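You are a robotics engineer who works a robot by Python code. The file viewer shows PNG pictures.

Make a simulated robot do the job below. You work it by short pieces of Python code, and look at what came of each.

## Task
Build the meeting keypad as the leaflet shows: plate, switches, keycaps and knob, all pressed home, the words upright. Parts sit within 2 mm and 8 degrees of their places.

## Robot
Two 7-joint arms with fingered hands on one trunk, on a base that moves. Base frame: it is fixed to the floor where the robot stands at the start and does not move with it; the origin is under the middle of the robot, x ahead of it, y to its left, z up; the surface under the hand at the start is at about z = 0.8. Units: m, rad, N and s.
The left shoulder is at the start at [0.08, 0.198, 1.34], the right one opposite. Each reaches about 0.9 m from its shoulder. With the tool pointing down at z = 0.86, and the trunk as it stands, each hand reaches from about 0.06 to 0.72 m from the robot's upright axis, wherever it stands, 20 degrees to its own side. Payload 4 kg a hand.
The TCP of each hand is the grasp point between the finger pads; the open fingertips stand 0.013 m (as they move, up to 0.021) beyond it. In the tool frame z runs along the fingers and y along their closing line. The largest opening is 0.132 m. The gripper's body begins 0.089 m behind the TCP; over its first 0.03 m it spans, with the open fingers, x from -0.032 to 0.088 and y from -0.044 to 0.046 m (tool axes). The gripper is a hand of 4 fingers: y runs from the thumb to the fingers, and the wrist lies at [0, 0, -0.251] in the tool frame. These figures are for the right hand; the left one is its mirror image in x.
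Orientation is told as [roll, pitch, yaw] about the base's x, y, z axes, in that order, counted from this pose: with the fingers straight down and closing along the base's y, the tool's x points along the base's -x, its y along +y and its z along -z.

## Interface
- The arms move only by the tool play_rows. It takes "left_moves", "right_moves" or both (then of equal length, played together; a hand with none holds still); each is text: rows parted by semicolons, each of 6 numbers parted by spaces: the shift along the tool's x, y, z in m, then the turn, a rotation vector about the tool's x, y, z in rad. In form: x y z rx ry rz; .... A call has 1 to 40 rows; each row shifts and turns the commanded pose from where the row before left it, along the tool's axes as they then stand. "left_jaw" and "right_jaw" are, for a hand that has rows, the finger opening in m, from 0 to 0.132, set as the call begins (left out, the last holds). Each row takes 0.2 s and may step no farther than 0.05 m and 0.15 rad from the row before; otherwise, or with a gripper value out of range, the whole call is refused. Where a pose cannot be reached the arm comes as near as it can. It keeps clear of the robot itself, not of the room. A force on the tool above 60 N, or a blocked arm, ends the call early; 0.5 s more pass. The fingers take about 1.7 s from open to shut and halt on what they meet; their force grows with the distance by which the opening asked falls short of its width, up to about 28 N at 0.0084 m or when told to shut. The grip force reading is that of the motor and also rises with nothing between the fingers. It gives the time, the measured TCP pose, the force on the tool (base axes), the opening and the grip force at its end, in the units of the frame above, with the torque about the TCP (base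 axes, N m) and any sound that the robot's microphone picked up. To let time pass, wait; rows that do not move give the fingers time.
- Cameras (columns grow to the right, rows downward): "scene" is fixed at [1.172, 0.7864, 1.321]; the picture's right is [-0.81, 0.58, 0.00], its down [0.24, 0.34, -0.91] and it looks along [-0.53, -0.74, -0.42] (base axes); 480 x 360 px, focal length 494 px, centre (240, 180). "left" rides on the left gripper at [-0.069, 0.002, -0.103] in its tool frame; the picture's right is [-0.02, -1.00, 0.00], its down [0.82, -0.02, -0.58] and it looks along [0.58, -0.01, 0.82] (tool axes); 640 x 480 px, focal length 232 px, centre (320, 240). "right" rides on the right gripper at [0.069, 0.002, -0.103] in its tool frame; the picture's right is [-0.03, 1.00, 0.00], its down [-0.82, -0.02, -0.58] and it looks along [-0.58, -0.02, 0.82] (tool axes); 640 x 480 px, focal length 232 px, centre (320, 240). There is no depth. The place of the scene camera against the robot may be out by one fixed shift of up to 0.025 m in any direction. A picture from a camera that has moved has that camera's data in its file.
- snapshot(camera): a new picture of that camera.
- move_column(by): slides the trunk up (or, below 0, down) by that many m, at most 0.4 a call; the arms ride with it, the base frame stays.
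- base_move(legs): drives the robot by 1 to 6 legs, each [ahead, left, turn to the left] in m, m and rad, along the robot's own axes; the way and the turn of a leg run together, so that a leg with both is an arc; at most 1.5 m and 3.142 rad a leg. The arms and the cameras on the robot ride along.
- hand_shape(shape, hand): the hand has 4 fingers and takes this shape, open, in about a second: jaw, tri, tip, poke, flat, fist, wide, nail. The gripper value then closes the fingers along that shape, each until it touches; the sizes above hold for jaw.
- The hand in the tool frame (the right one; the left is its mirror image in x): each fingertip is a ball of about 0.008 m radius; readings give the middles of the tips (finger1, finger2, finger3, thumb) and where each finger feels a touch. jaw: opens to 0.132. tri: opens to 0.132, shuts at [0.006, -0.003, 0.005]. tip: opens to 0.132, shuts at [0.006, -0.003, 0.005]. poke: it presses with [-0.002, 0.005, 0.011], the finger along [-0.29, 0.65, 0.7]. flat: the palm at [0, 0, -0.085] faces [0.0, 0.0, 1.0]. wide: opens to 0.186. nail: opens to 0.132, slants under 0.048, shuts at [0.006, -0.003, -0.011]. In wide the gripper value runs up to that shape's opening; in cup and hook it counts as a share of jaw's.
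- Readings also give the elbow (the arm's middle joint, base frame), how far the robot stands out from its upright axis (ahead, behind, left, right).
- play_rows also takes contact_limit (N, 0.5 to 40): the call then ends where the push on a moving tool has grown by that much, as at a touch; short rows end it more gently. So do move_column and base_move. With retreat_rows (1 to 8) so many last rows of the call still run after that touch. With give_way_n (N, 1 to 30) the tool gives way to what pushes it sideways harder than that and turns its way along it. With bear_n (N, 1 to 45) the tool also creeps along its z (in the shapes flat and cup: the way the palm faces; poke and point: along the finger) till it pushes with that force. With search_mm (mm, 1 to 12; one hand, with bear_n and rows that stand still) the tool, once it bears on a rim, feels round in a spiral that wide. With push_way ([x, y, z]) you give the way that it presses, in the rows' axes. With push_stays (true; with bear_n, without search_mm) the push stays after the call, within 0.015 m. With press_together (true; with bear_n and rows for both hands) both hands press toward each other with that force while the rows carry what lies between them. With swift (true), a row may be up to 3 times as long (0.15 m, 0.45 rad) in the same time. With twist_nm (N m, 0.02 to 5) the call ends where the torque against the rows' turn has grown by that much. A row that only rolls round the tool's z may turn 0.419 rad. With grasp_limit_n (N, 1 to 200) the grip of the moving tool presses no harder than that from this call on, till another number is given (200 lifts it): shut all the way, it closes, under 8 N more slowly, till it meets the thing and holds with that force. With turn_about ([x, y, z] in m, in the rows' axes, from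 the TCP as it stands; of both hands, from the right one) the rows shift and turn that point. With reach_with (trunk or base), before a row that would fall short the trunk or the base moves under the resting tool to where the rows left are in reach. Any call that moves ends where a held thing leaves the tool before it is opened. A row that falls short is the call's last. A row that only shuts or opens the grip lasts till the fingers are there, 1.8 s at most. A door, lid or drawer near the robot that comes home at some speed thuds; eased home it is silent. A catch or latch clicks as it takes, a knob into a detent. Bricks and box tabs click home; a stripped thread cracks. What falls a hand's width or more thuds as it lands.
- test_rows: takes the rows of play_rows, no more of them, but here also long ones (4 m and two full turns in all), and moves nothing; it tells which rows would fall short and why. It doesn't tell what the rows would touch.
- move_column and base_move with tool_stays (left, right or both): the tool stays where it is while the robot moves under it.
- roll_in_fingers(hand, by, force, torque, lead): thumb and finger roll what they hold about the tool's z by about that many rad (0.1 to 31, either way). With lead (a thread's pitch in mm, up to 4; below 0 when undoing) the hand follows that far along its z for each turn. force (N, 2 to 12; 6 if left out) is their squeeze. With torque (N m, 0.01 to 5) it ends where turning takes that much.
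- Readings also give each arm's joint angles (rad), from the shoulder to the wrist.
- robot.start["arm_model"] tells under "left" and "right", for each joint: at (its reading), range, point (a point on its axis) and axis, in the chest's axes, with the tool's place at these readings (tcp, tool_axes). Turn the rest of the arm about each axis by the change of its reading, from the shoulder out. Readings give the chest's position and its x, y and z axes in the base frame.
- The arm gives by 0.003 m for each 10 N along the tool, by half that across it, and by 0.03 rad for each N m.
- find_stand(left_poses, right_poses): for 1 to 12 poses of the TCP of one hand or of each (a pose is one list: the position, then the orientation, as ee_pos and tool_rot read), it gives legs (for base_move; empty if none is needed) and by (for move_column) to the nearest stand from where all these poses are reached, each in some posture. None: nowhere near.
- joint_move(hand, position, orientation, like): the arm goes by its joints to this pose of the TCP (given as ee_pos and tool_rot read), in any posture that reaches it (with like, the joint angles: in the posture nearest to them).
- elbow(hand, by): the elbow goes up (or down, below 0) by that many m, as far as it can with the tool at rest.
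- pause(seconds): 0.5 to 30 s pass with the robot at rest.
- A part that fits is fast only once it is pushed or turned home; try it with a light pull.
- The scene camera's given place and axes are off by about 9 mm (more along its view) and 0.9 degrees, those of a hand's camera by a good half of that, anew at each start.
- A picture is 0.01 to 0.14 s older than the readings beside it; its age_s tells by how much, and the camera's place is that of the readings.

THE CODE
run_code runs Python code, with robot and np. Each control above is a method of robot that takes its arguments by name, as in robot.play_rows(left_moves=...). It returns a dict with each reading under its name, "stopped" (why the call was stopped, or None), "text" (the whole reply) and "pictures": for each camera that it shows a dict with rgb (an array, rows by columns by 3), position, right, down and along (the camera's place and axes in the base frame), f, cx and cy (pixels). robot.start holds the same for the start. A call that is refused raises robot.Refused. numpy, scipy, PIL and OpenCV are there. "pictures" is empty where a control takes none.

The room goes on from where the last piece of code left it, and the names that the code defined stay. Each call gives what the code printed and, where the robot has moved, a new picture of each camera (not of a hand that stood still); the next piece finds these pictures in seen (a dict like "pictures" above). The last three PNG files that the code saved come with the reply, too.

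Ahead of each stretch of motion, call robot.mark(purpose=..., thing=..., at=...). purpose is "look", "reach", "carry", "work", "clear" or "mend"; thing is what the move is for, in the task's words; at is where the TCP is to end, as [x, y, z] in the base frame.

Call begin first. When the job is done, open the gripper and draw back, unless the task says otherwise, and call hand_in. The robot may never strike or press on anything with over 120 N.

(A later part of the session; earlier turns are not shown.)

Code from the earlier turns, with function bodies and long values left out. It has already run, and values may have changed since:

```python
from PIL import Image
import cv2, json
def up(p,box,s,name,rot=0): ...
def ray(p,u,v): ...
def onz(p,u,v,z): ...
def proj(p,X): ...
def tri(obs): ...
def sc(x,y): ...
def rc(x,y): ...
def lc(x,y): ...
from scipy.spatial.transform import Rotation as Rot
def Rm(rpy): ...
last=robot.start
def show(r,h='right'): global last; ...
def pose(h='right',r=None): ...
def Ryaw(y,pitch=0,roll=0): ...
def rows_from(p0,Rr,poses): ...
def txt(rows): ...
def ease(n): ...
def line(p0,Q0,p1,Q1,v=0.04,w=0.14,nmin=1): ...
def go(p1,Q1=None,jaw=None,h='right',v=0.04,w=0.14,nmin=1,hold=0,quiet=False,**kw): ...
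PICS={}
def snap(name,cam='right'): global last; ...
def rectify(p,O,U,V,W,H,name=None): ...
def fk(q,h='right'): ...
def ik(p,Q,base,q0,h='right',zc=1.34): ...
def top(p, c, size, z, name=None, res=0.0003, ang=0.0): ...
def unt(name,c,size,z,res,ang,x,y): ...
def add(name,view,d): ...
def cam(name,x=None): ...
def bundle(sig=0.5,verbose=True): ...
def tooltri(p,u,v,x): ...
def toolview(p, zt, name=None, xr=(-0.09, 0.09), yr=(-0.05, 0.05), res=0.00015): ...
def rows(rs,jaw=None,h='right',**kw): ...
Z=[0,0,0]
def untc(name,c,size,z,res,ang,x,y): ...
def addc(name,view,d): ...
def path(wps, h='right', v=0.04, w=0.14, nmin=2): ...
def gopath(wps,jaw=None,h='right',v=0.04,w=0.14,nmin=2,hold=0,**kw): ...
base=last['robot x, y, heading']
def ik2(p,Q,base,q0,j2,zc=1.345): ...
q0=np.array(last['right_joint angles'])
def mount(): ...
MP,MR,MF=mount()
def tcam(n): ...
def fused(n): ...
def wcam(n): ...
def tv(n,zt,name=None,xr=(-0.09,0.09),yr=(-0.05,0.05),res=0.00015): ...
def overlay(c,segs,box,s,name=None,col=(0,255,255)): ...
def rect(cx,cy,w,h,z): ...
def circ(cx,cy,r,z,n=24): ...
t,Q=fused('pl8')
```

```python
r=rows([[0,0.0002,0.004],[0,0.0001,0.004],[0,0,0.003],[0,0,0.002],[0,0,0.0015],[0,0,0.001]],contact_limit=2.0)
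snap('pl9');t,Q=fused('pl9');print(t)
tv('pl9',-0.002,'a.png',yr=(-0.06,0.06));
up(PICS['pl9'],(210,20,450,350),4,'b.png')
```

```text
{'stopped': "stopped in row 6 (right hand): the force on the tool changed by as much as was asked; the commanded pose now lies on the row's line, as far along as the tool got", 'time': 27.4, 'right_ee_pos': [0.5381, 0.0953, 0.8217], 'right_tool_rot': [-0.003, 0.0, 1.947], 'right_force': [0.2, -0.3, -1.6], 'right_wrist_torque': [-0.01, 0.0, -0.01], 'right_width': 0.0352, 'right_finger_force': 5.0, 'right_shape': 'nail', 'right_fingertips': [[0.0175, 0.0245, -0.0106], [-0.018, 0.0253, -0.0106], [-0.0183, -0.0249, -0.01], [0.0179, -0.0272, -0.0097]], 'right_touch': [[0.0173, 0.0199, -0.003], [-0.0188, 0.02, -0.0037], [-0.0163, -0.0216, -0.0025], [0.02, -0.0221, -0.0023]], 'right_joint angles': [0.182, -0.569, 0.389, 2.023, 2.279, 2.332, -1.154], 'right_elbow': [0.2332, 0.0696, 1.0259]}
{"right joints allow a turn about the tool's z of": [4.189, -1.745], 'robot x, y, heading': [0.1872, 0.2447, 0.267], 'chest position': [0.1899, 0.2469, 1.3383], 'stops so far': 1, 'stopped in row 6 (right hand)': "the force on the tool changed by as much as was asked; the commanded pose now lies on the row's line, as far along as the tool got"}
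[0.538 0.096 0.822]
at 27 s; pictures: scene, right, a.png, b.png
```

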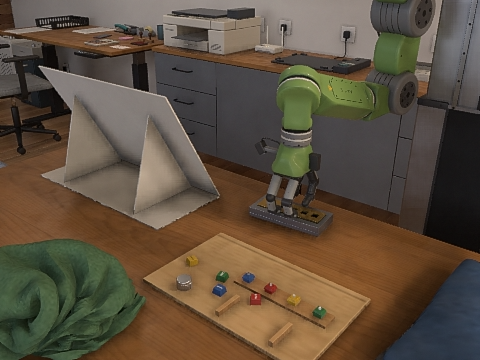

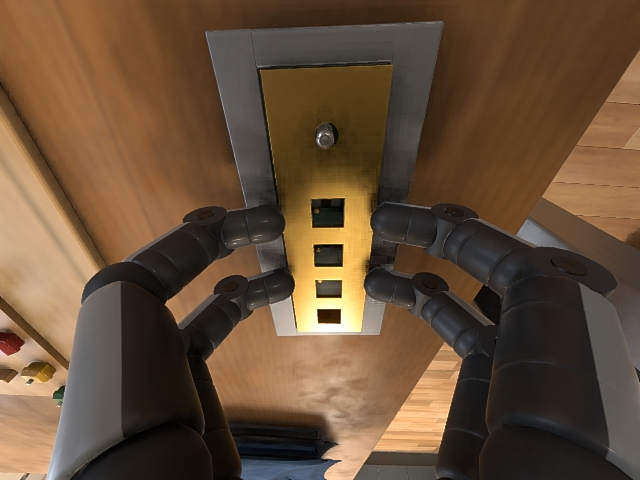

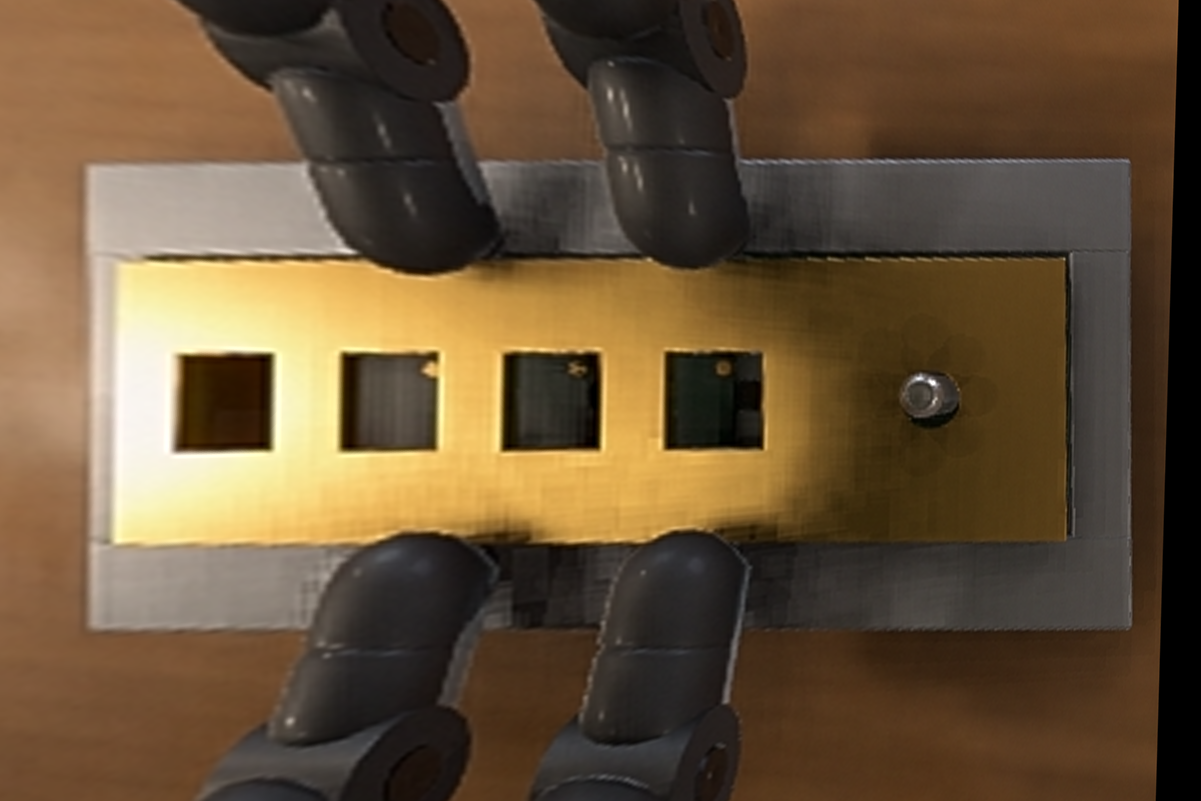

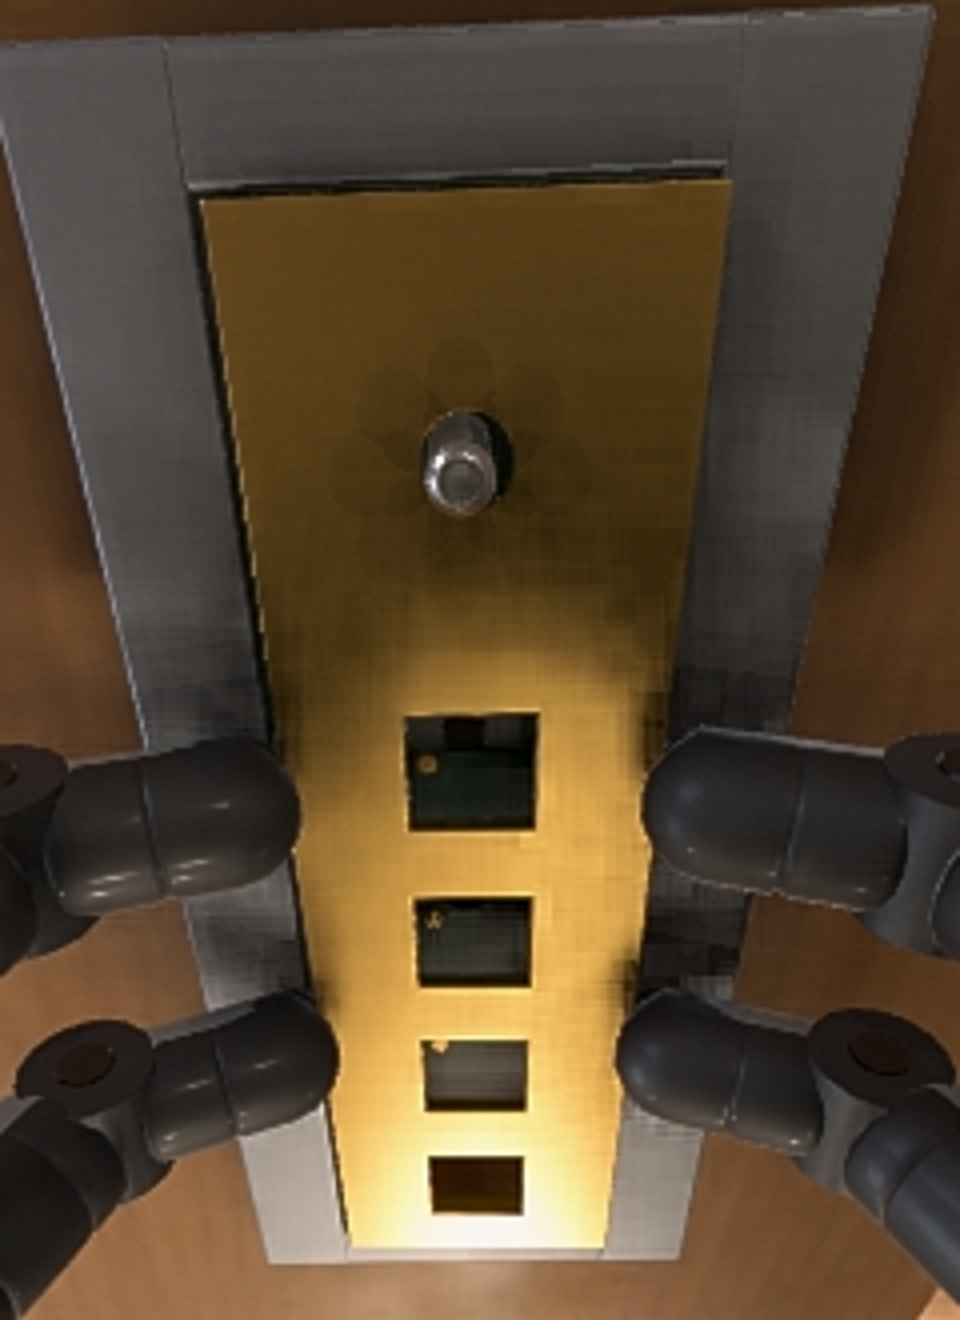

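```python
r=rows([[0,-0.0009,0.0003],[0,0,0.0007],Z])
snap('pl10');t,Q=fused('pl10');print(t)
tv('pl10',-0.002,'a.png',yr=(-0.06,0.06));
up(PICS['pl10'],(210,20,450,350),4,'b.png')
```

```text
{'stopped': None, 'time': 28.1, 'right_ee_pos': [0.5375, 0.0962, 0.8215], 'right_tool_rot': [-0.003, 0.0, 1.947], 'right_force': [-0.5, -0.3, -1.9], 'right_wrist_torque': [-0.02, -0.03, 0.03], 'right_width': 0.0352, 'right_finger_force': 5.0, 'right_shape': 'nail', 'right_fingertips': [[0.0175, 0.0245, -0.0106], [-0.018, 0.0253, -0.0106], [-0.0183, -0.0249, -0.01], [0.0179, -0.0272, -0.0097]], 'right_touch': [[0.018, 0.02, -0.0027], [-0.0187, 0.02, -0.0038], [-0.0172, -0.0221, -0.0022], [0.0197, -0.0229, -0.0027]], 'right_joint angles': [0.18, -0.565, 0.387, 2.019, 2.281, 2.328, -1.15], 'right_elbow': [0.2353, 0.0712, 1.0242]}
{"right joints allow a turn about the tool's z of": [4.189, -1.745], 'robot x, y, heading': [0.1872, 0.2447, 0.267], 'chest position': [0.1899, 0.247, 1.3383], 'stops so far': 1}
[0.5377 0.0966 0.8218]
at 28 s; pictures: scene, a.png, b.png
```

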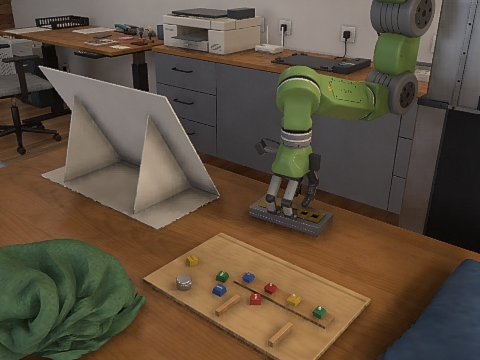

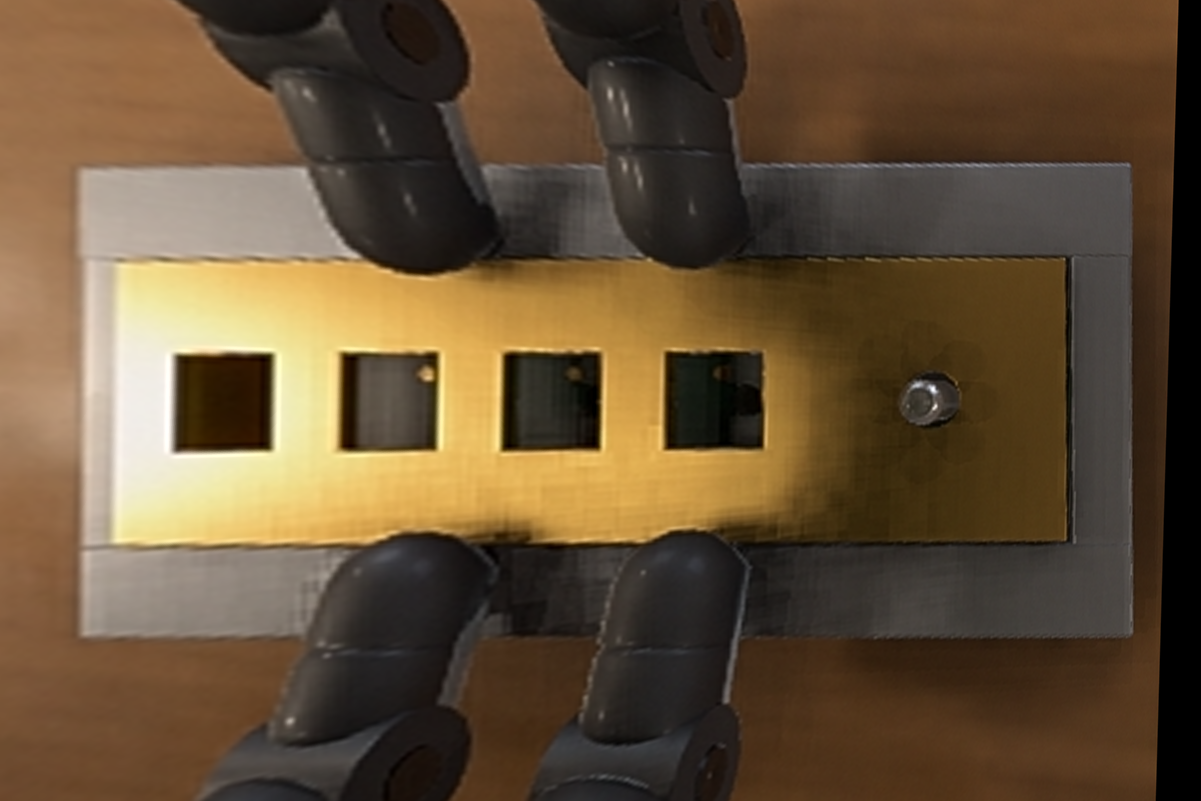

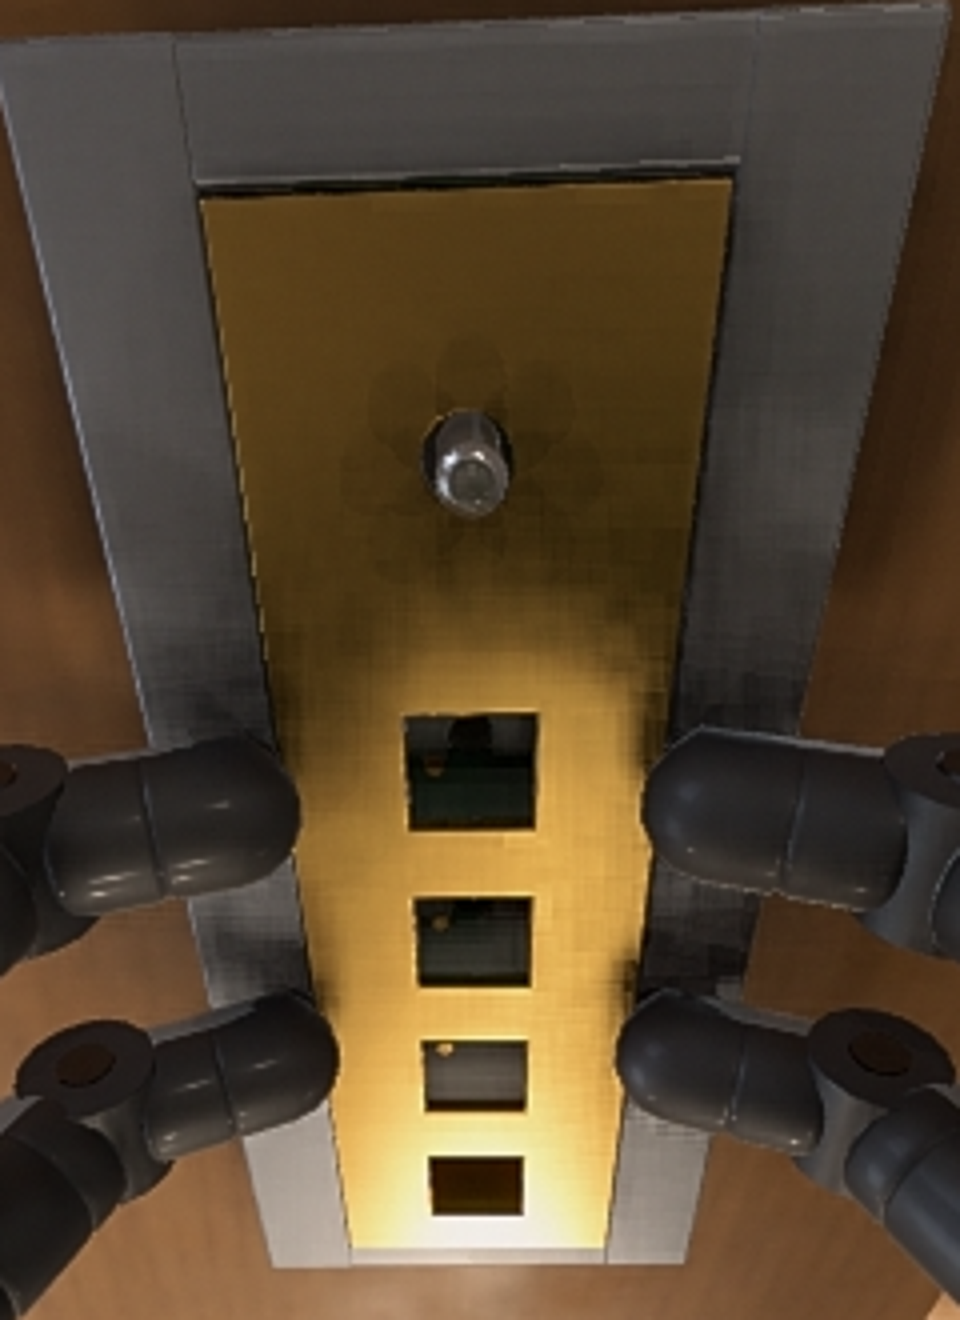

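```python
r=rows([[0.0004,0,0.0006]])
r=rows([Z,Z],jaw=0.044)
print([l for l in r['text'].split('\n') if 'sound' in l or 'heard' in l or 'micro' in l])
snap('pl11');t,Q=fused('pl11');print(t)
tv('pl11',-0.002,'a.png',yr=(-0.06,0.06));
up(PICS['pl11'],(210,20,450,350),4,'b.png')
```

```text
{'stopped': None, 'time': 28.6, 'right_ee_pos': [0.5379, 0.0963, 0.8208], 'right_tool_rot': [-0.003, 0.0, 1.947], 'right_force': [-0.3, -0.2, -1.1], 'right_wrist_torque': [0.04, 0.01, 0.01], 'right_width': 0.0352, 'right_finger_force': 4.8, 'right_shape': 'nail', 'right_fingertips': [[0.0175, 0.0245, -0.0106], [-0.018, 0.0253, -0.0106], [-0.0183, -0.0249, -0.01], [0.0179, -0.0272, -0.0097]], 'right_touch': [[0.0181, 0.0197, -0.0024], [-0.0185, 0.0207, -0.0042], [-0.0184, -0.022, -0.0038], [0.0205, -0.0214, -0.0031]], 'right_joint angles': [0.183, -0.564, 0.386, 2.018, 2.285, 2.325, -1.15], 'right_elbow': [0.2353, 0.0712, 1.0242]}
{"right joints allow a turn about the tool's z of": [4.189, -1.745], 'robot x, y, heading': [0.1872, 0.2447, 0.267], 'chest position': [0.1898, 0.247, 1.3383], 'stops so far': 1}
{'stopped': None, 'time': 29.8, 'right_ee_pos': [0.5378, 0.0963, 0.8212], 'right_tool_rot': [-0.003, 0.0, 1.947], 'right_force': [0.1, 0.2, 0.3], 'right_mean force': [0.01, -0.14, -0.19], 'right_wrist_torque': [0.01, 0.0, -0.02], 'right_width': 0.0414, 'right_finger_force': 0.2, 'right_shape': 'nail', 'right_fingertips': [[0.0181, 0.0297, -0.0106], [-0.0178, 0.0293, -0.0108], [-0.0182, -0.0298, -0.0104], [0.0188, -0.0299, -0.011]], 'right_joint angles': [0.183, -0.564, 0.386, 2.019, 2.283, 2.327, -1.152], 'right_elbow': [0.2353, 0.0712, 1.0242]}
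{"right joints allow a turn about the tool's z of": [4.189, -1.745], 'robot x, y, heading': [0.1872, 0.2447, 0.267], 'chest position': [0.1897, 0.247, 1.3383], 'stops so far': 1}
[]
[0.5379 0.0964 0.8216]
at 30 s; pictures: scene, right, a.png, b.png
```

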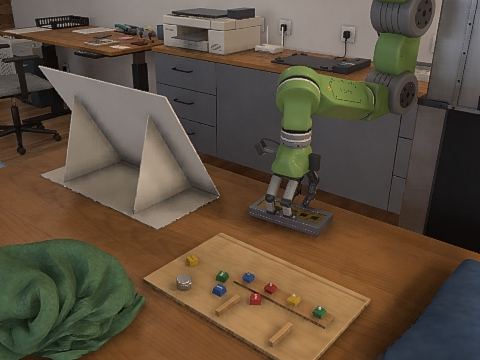

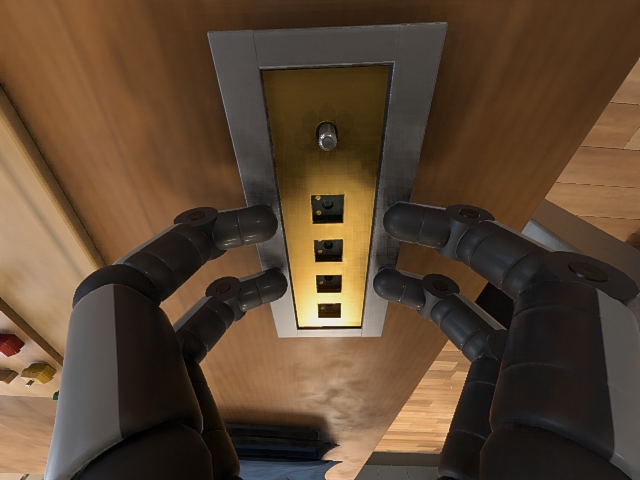

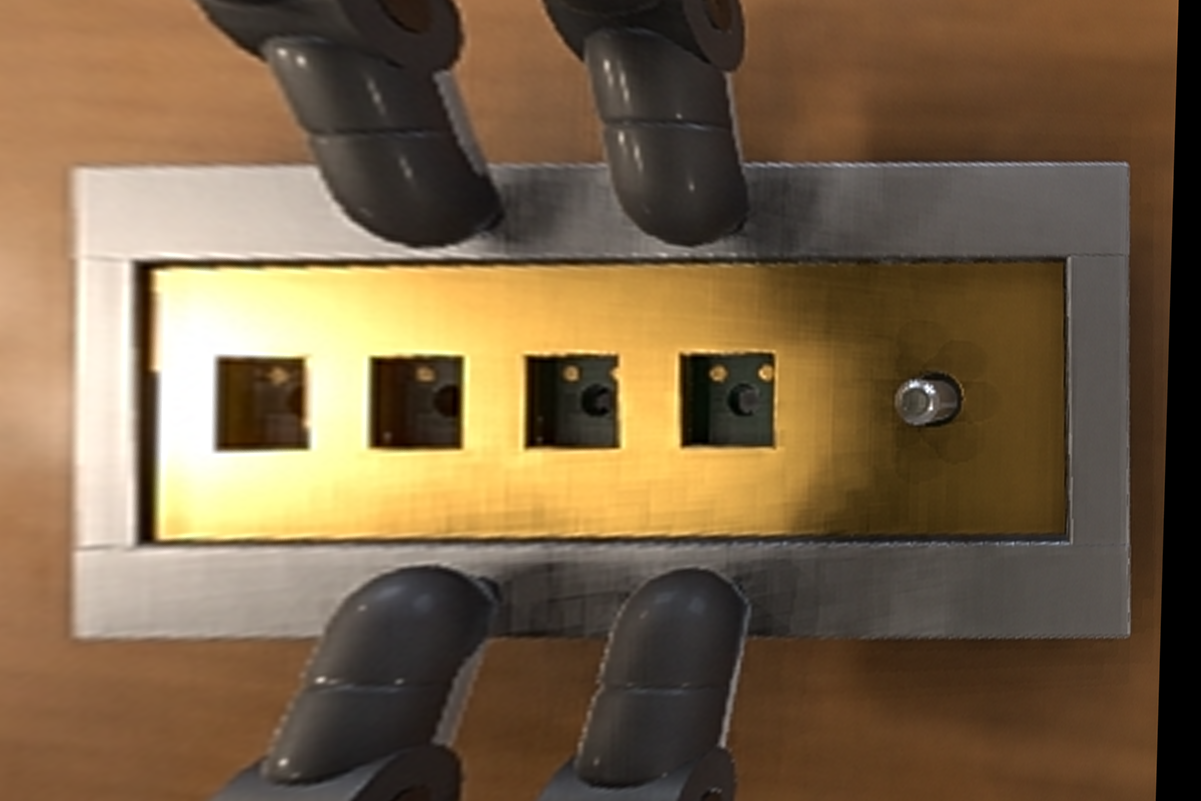

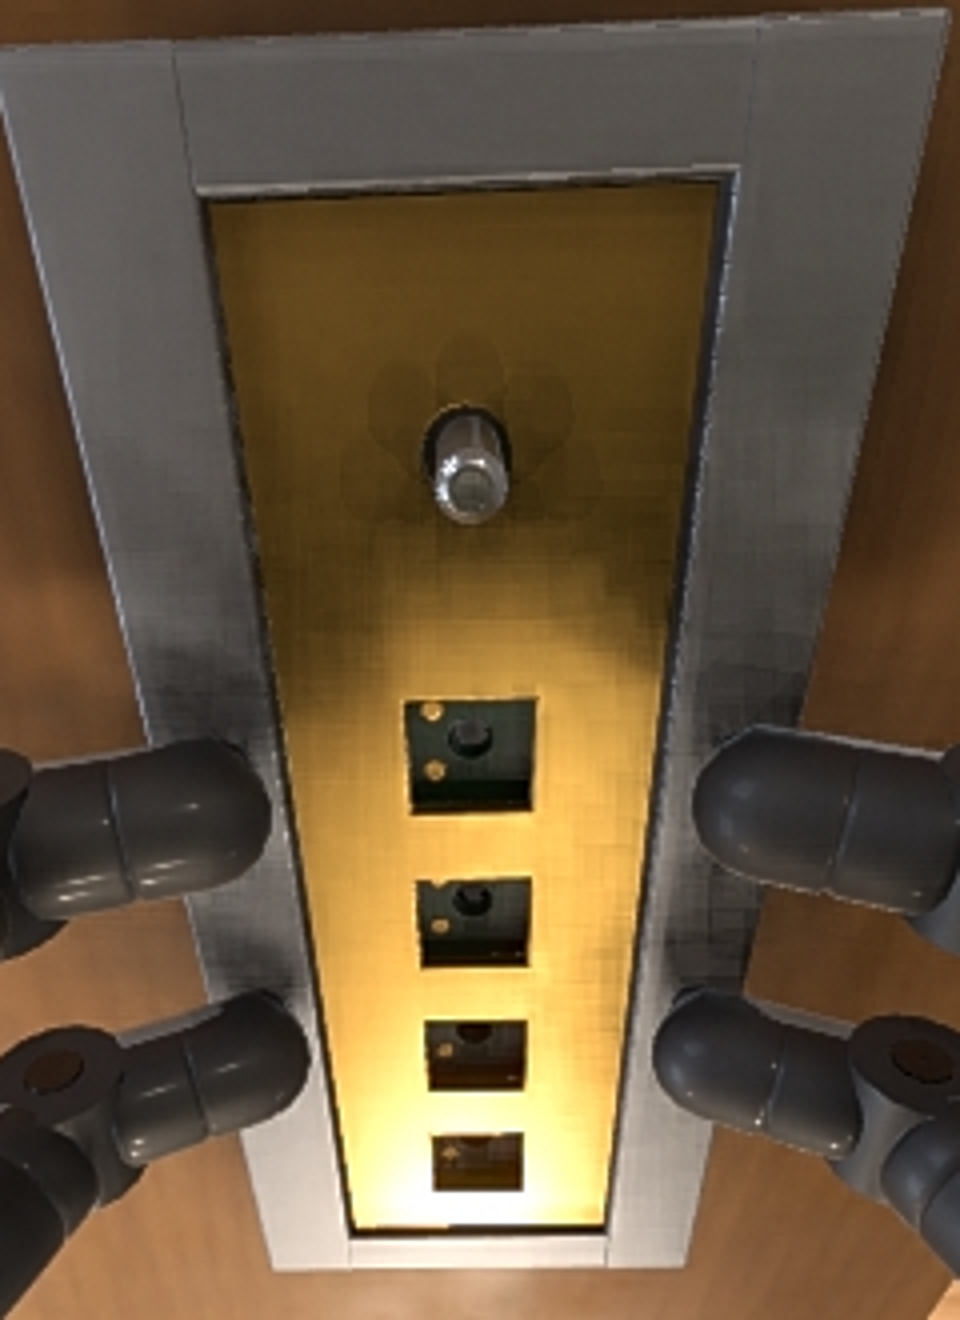

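```python
robot.mark(purpose='work',thing='plate',at=[0.538,0.096,0.818])
def sounds(r): 
    return {k:v for k,v in r.items() if any(w in k.lower() for w in('sound','heard','mic','click'))}
r=rows([[0,0,-0.0005]],jaw=0.012,grasp_limit_n=10)
r=rows([Z]*6,bear_n=12)
print(r['text'][-500:])
snap('pl12');t,Q=fused('pl12');print(t)
tv('pl12',-0.002,'a.png',yr=(-0.06,0.06));
```

```text
{'stopped': None, 'time': 31.3, 'right_ee_pos': [0.5378, 0.0963, 0.8212], 'right_tool_rot': [-0.003, 0.0, 1.947], 'right_force': [-0.1, -0.8, 0.0], 'right_wrist_torque': [-0.01, 0.02, 0.03], 'right_width': 0.012, 'right_finger_force': 0.1, 'right_shape': 'nail', 'right_fingertips': [[0.0183, 0.0132, -0.0114], [-0.0179, 0.0133, -0.0111], [-0.0182, -0.0127, -0.0121], [0.0179, -0.0146, -0.0112]], 'right_joint angles': [0.183, -0.564, 0.386, 2.019, 2.283, 2.327, -1.152], 'right_elbow': [0.2353, 0.0712, 1.0242]}
{"right joints allow a turn about the tool's z of": [4.189, -1.745], 'robot x, y, heading': [0.1872, 0.2447, 0.267], 'chest position': [0.1897, 0.247, 1.3383], 'stops so far': 1}
{'stopped': None, 'time': 33.0, 'right_ee_pos': [0.54, 0.096, 0.8183], 'right_tool_rot': [-0.005, 0.002, 1.945], 'right_force': [-1.4, -2.0, 12.3], 'right_mean force': [-0.17, -1.27, 9.69], 'right_wrist_torque': [-0.02, 0.03, 0.03], 'right_width': 0.0114, 'right_finger_force': 0.0, 'right_shape': 'nail', 'right_fingertips': [[0.0183, 0.0132, -0.0114], [-0.0179, 0.0133, -0.0111], [-0.0175, -0.0137, -0.0101], [0.0179, -0.0121, -0.0102]], 'right_touch': [[0.0177, 0.0198, -0.0049], [-0.018, 0.0204, -0.0046], [-0.0182, -0.0203, -0.0054], [0.0179, -0.0183, -0.0048]], 'right_joint angles': [0.183, -0.557, 0.375, 2.012, 2.299, 2.304, -1.136], 'right_elbow': [0.2346, 0.0695, 1.0244]}
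{"right joints allow a turn about the tool's z of": [4.189, -1.92], 'robot x, y, heading': [0.1872, 0.2447, 0.267], 'chest position': [0.189, 0.2472, 1.3404], 'stops so far': 1}
-0.0203, -0.0054], [0.0179, -0.0183, -0.0048]]
right_joint angles: [0.183, -0.557, 0.375, 2.012, 2.299, 2.304, -1.136]
right_elbow: [0.2346, 0.0695, 1.0244]
right joints allow a turn about the tool's z of: [4.189, -1.92]
trunk travel left (down, up): [-0.749, 0.091]
robot x, y, heading: [0.1872, 0.2447, 0.267]
stands out: [0.515, 0.275, 0.405, 0.333]
chest position: [0.189, 0.2472, 1.3404]
chest axes: [[0.9651, 0.2621, -0.0001], [-0.2621, 0.9651, -0.0006], [-0.0001, 0.0006, 1.0]]
stops so far: 1
[0.5395 0.0957 0.8184]
at 33 s; pictures: scene, right, a.png
```

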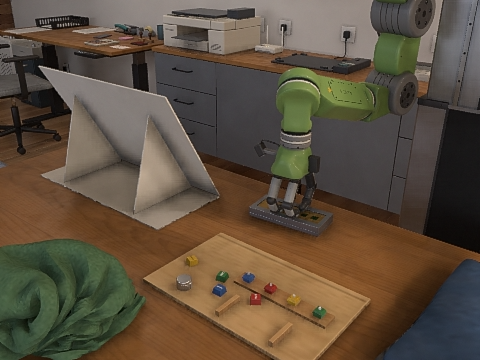

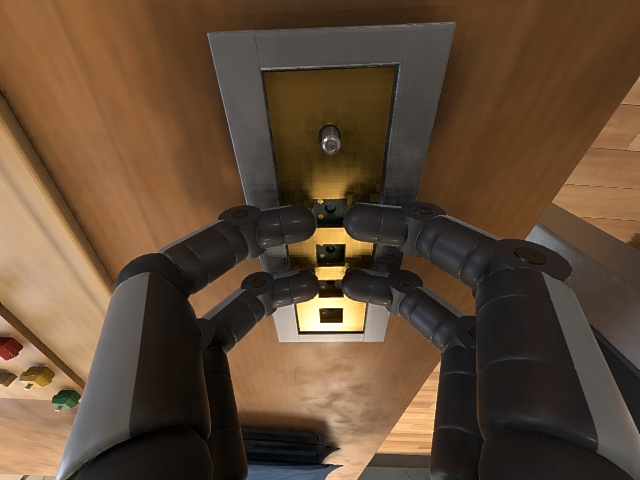

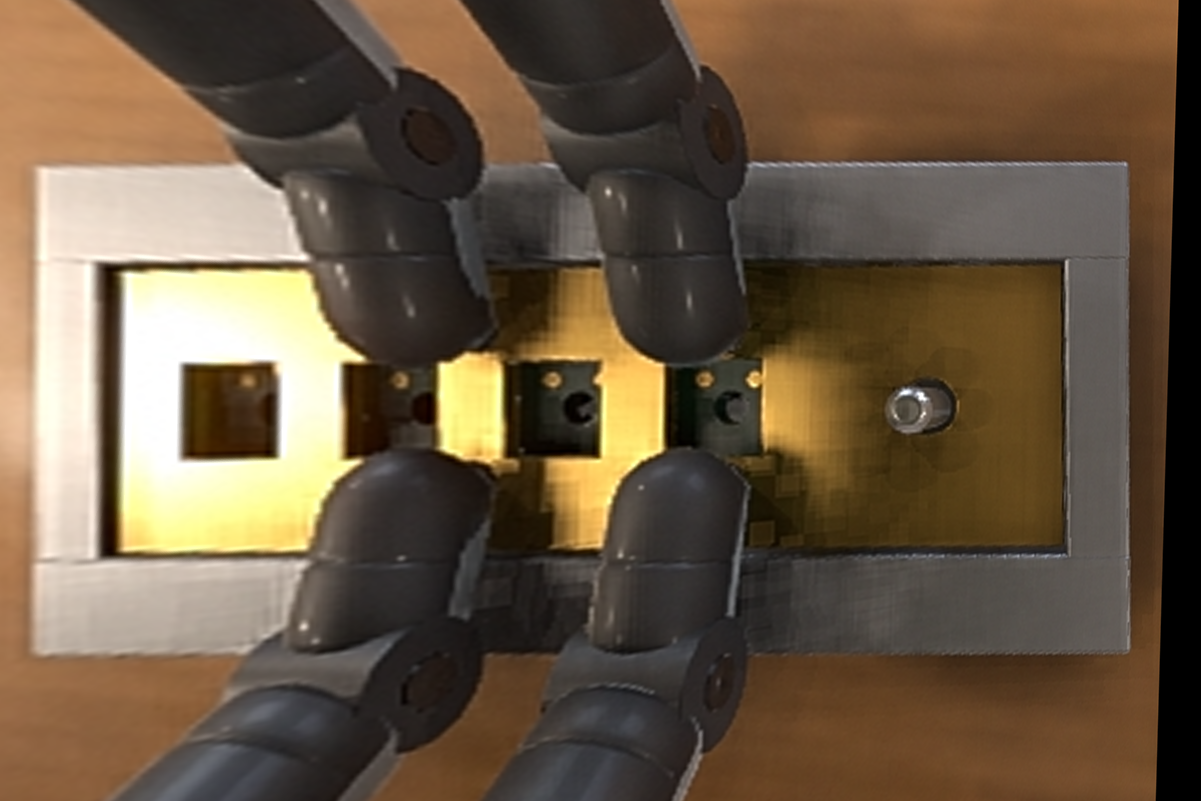

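```python
vs=((0.735,0.30),(0.21,0.06),0.818,0.00015,0.261)
ims=[top(wcam(n),vs[0],vs[1],vs[2],None,vs[3],vs[4]) for n in ['tray1','tray2','leaf']]
Image.fromarray(np.vstack(ims)).save('a.png')
ims=[top(wcam(n),vs[0],vs[1],vs[2],None,vs[3],vs[4]) for n in ['pl2','pl7','pl12']]
Image.fromarray(np.vstack(ims)).save('b.png')
up(PICS['pl2'],(215,310,305,440),9,'c.png',180)
```

```text
at 33 s; pictures: a.png, b.png, c.png
```

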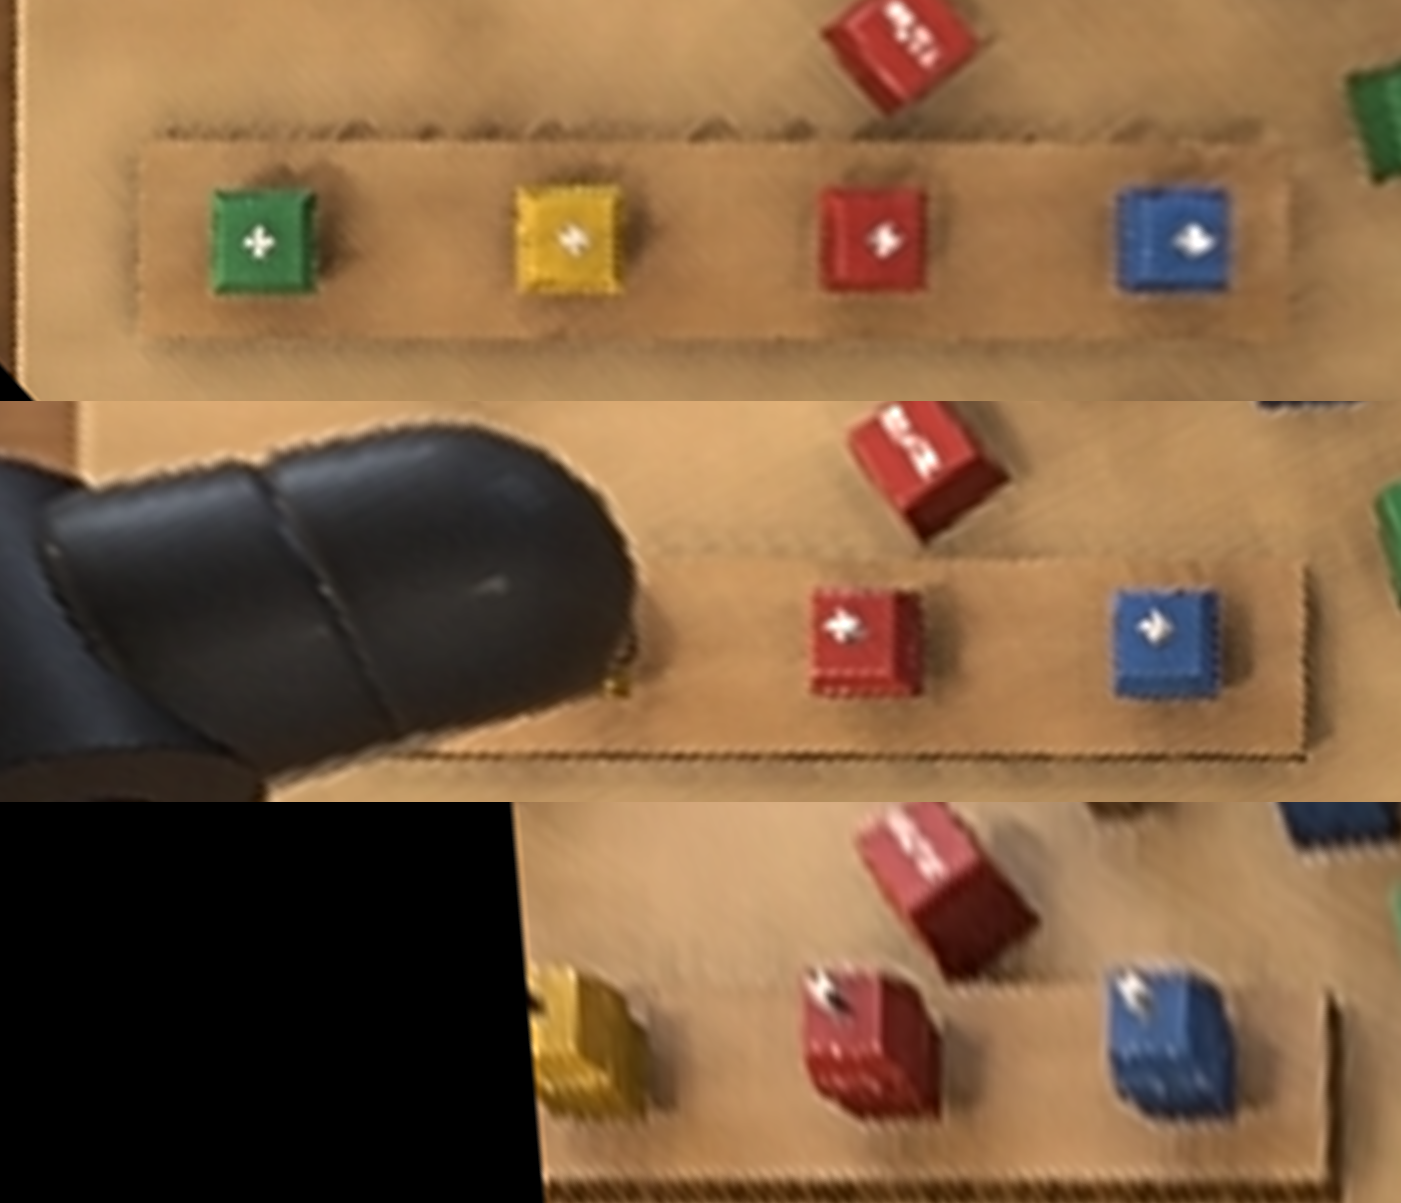

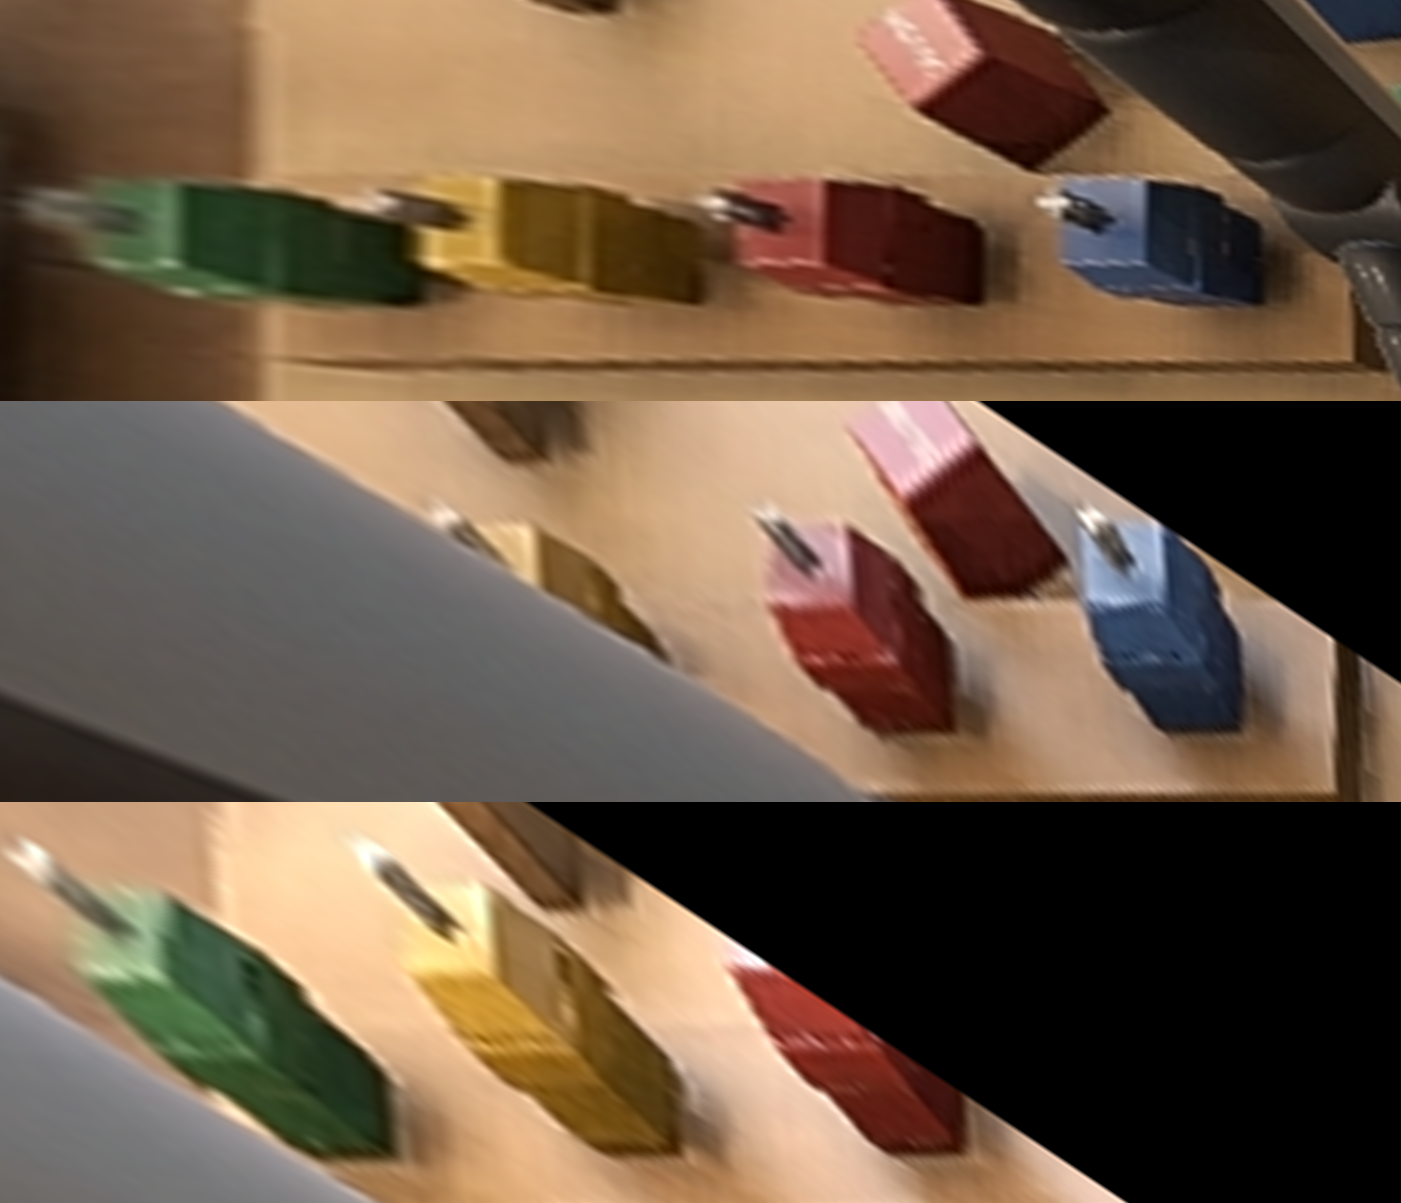

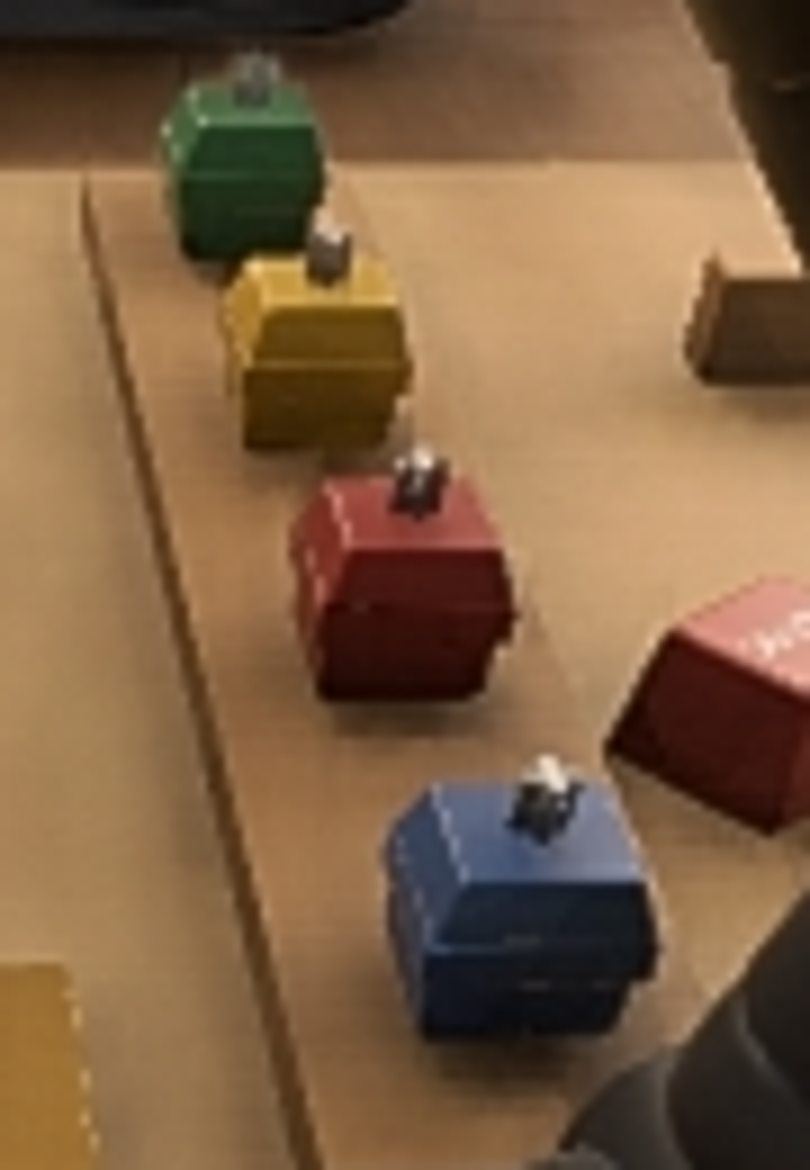

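```python
def vpt(view,x,y,z=None):
    c,size,zz,res,ang=view
    f=np.array([np.cos(ang),np.sin(ang),0]);rt=np.array([np.sin(ang),-np.cos(ang),0])
    return np.array([c[0],c[1],zz if z is None else z])-rt*size[0]/2+f*size[1]/2+rt*x*res-f*y*res
SW={k:vpt(vs,x,241)[:2] for k,x in dict(green=266,yellow=569,red=871,blue=1172).items()};print(SW)
TILT=0.35;B=np.array([0.018,0,-0.011])
def Qt(yaw,tilt=None): return Ryaw(yaw)@Rot.from_rotvec([0,-(TILT if tilt is None else tilt),0]).as_matrix()
def Tb(xy,zb,yaw,tilt=None):
    Q=Qt(yaw,tilt);return np.array([xy[0],xy[1],zb])-Q@B,Q
def simq(rs,q=None,h='right'):
    q=np.array(last[h+'_joint angles']) if q is None else q.copy()
    p,Q,_=fk(q,h);out=[]
    for r_ in rs:
        for k in range(4):
            p=p+Q@(np.array(r_[:3])/4) if False else p
        p1=p+Q@np.array(r_[:3]);Q1=Q@Rot.from_rotvec(r_[3:]).as_matrix()
        for it in range(5):
            a,b,_=fk(q,h);e=np.r_[p1-a,Rot.from_matrix(Q1@b.T).as_rotvec()]
            J=np.zeros((6,7))
            for i in range(7):
                d=np.zeros(7);d[i]=1e-5;a2,b2,_=fk(q+d,h);J[:,i]=np.r_[a2-a,Rot.from_matrix(b2@b.T).as_rotvec()]/1e-5
            q=q+np.linalg.pinv(J)@e*(0.4 if it<2 else 1)
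        p,Q=p1,Q1;out.append(q.copy())
    return np.array(out)
tgt=Tb(SW['red'],0.850,1.832)
wps=[([0.545,0.102,0.848],Qt(1.94,0.03)),(tgt[0]+[-0.04,-0.035,0.012],Qt(1.85,0.30)),tgt]
rs=path(wps);print(len(rs));print(np.round(simq(rs)[[2,-1]],2))
print(robot.test_rows(right_moves=txt(rs))['text'])
robot.mark(purpose='reach',thing='red switch',at=list(Tb(SW['red'],0.8278,1.832)[0]))
r=rows(rs,jaw=0.024)
snap('rs1')
up(PICS['rs1'],(250,130,410,290),7,'a.png',180)
```

```text
{'green': array([0.7123, 0.3613]), 'yellow': array([0.724 , 0.3174]), 'red': array([0.7357, 0.2736]), 'blue': array([0.7473, 0.23  ])}
11
[[ 0.15 -0.5   0.5   1.93  2.2   2.54 -1.23]
 [-0.03  0.25  0.2   1.36  2.7   2.24 -0.68]]
every row is in reach
right fingertips at the last pose, as now bent (base frame): [[0.721, 0.27, 0.843], [0.713, 0.303, 0.855], [0.738, 0.31, 0.855], [0.746, 0.277, 0.843]]
{'stopped': None, 'time': 35.8, 'right_ee_pos': [0.7273, 0.2937, 0.8399], 'right_tool_rot': [0.007, -0.347, 1.832], 'right_force': [0.8, 1.1, 0.2], 'right_wrist_torque': [-0.01, -0.02, 0.0], 'right_width': 0.0247, 'right_finger_force': 0.1, 'right_shape': 'nail', 'right_fingertips': [[0.0182, 0.0199, -0.0112], [-0.0189, 0.0208, -0.0108], [-0.0179, -0.0196, -0.0112], [0.0184, -0.0202, -0.0107]], 'right_joint angles': [-0.035, 0.243, 0.213, 1.347, 2.704, 2.229, -0.679], 'right_elbow': [0.4579, 0.1201, 1.0434]}
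{"right joints allow a turn about the tool's z of": [3.665, -2.269], 'robot x, y, heading': [0.1872, 0.2447, 0.267], 'chest position': [0.1918, 0.2473, 1.3392], 'stops so far': 1}
at 36 s; pictures: scene, right, a.png
```

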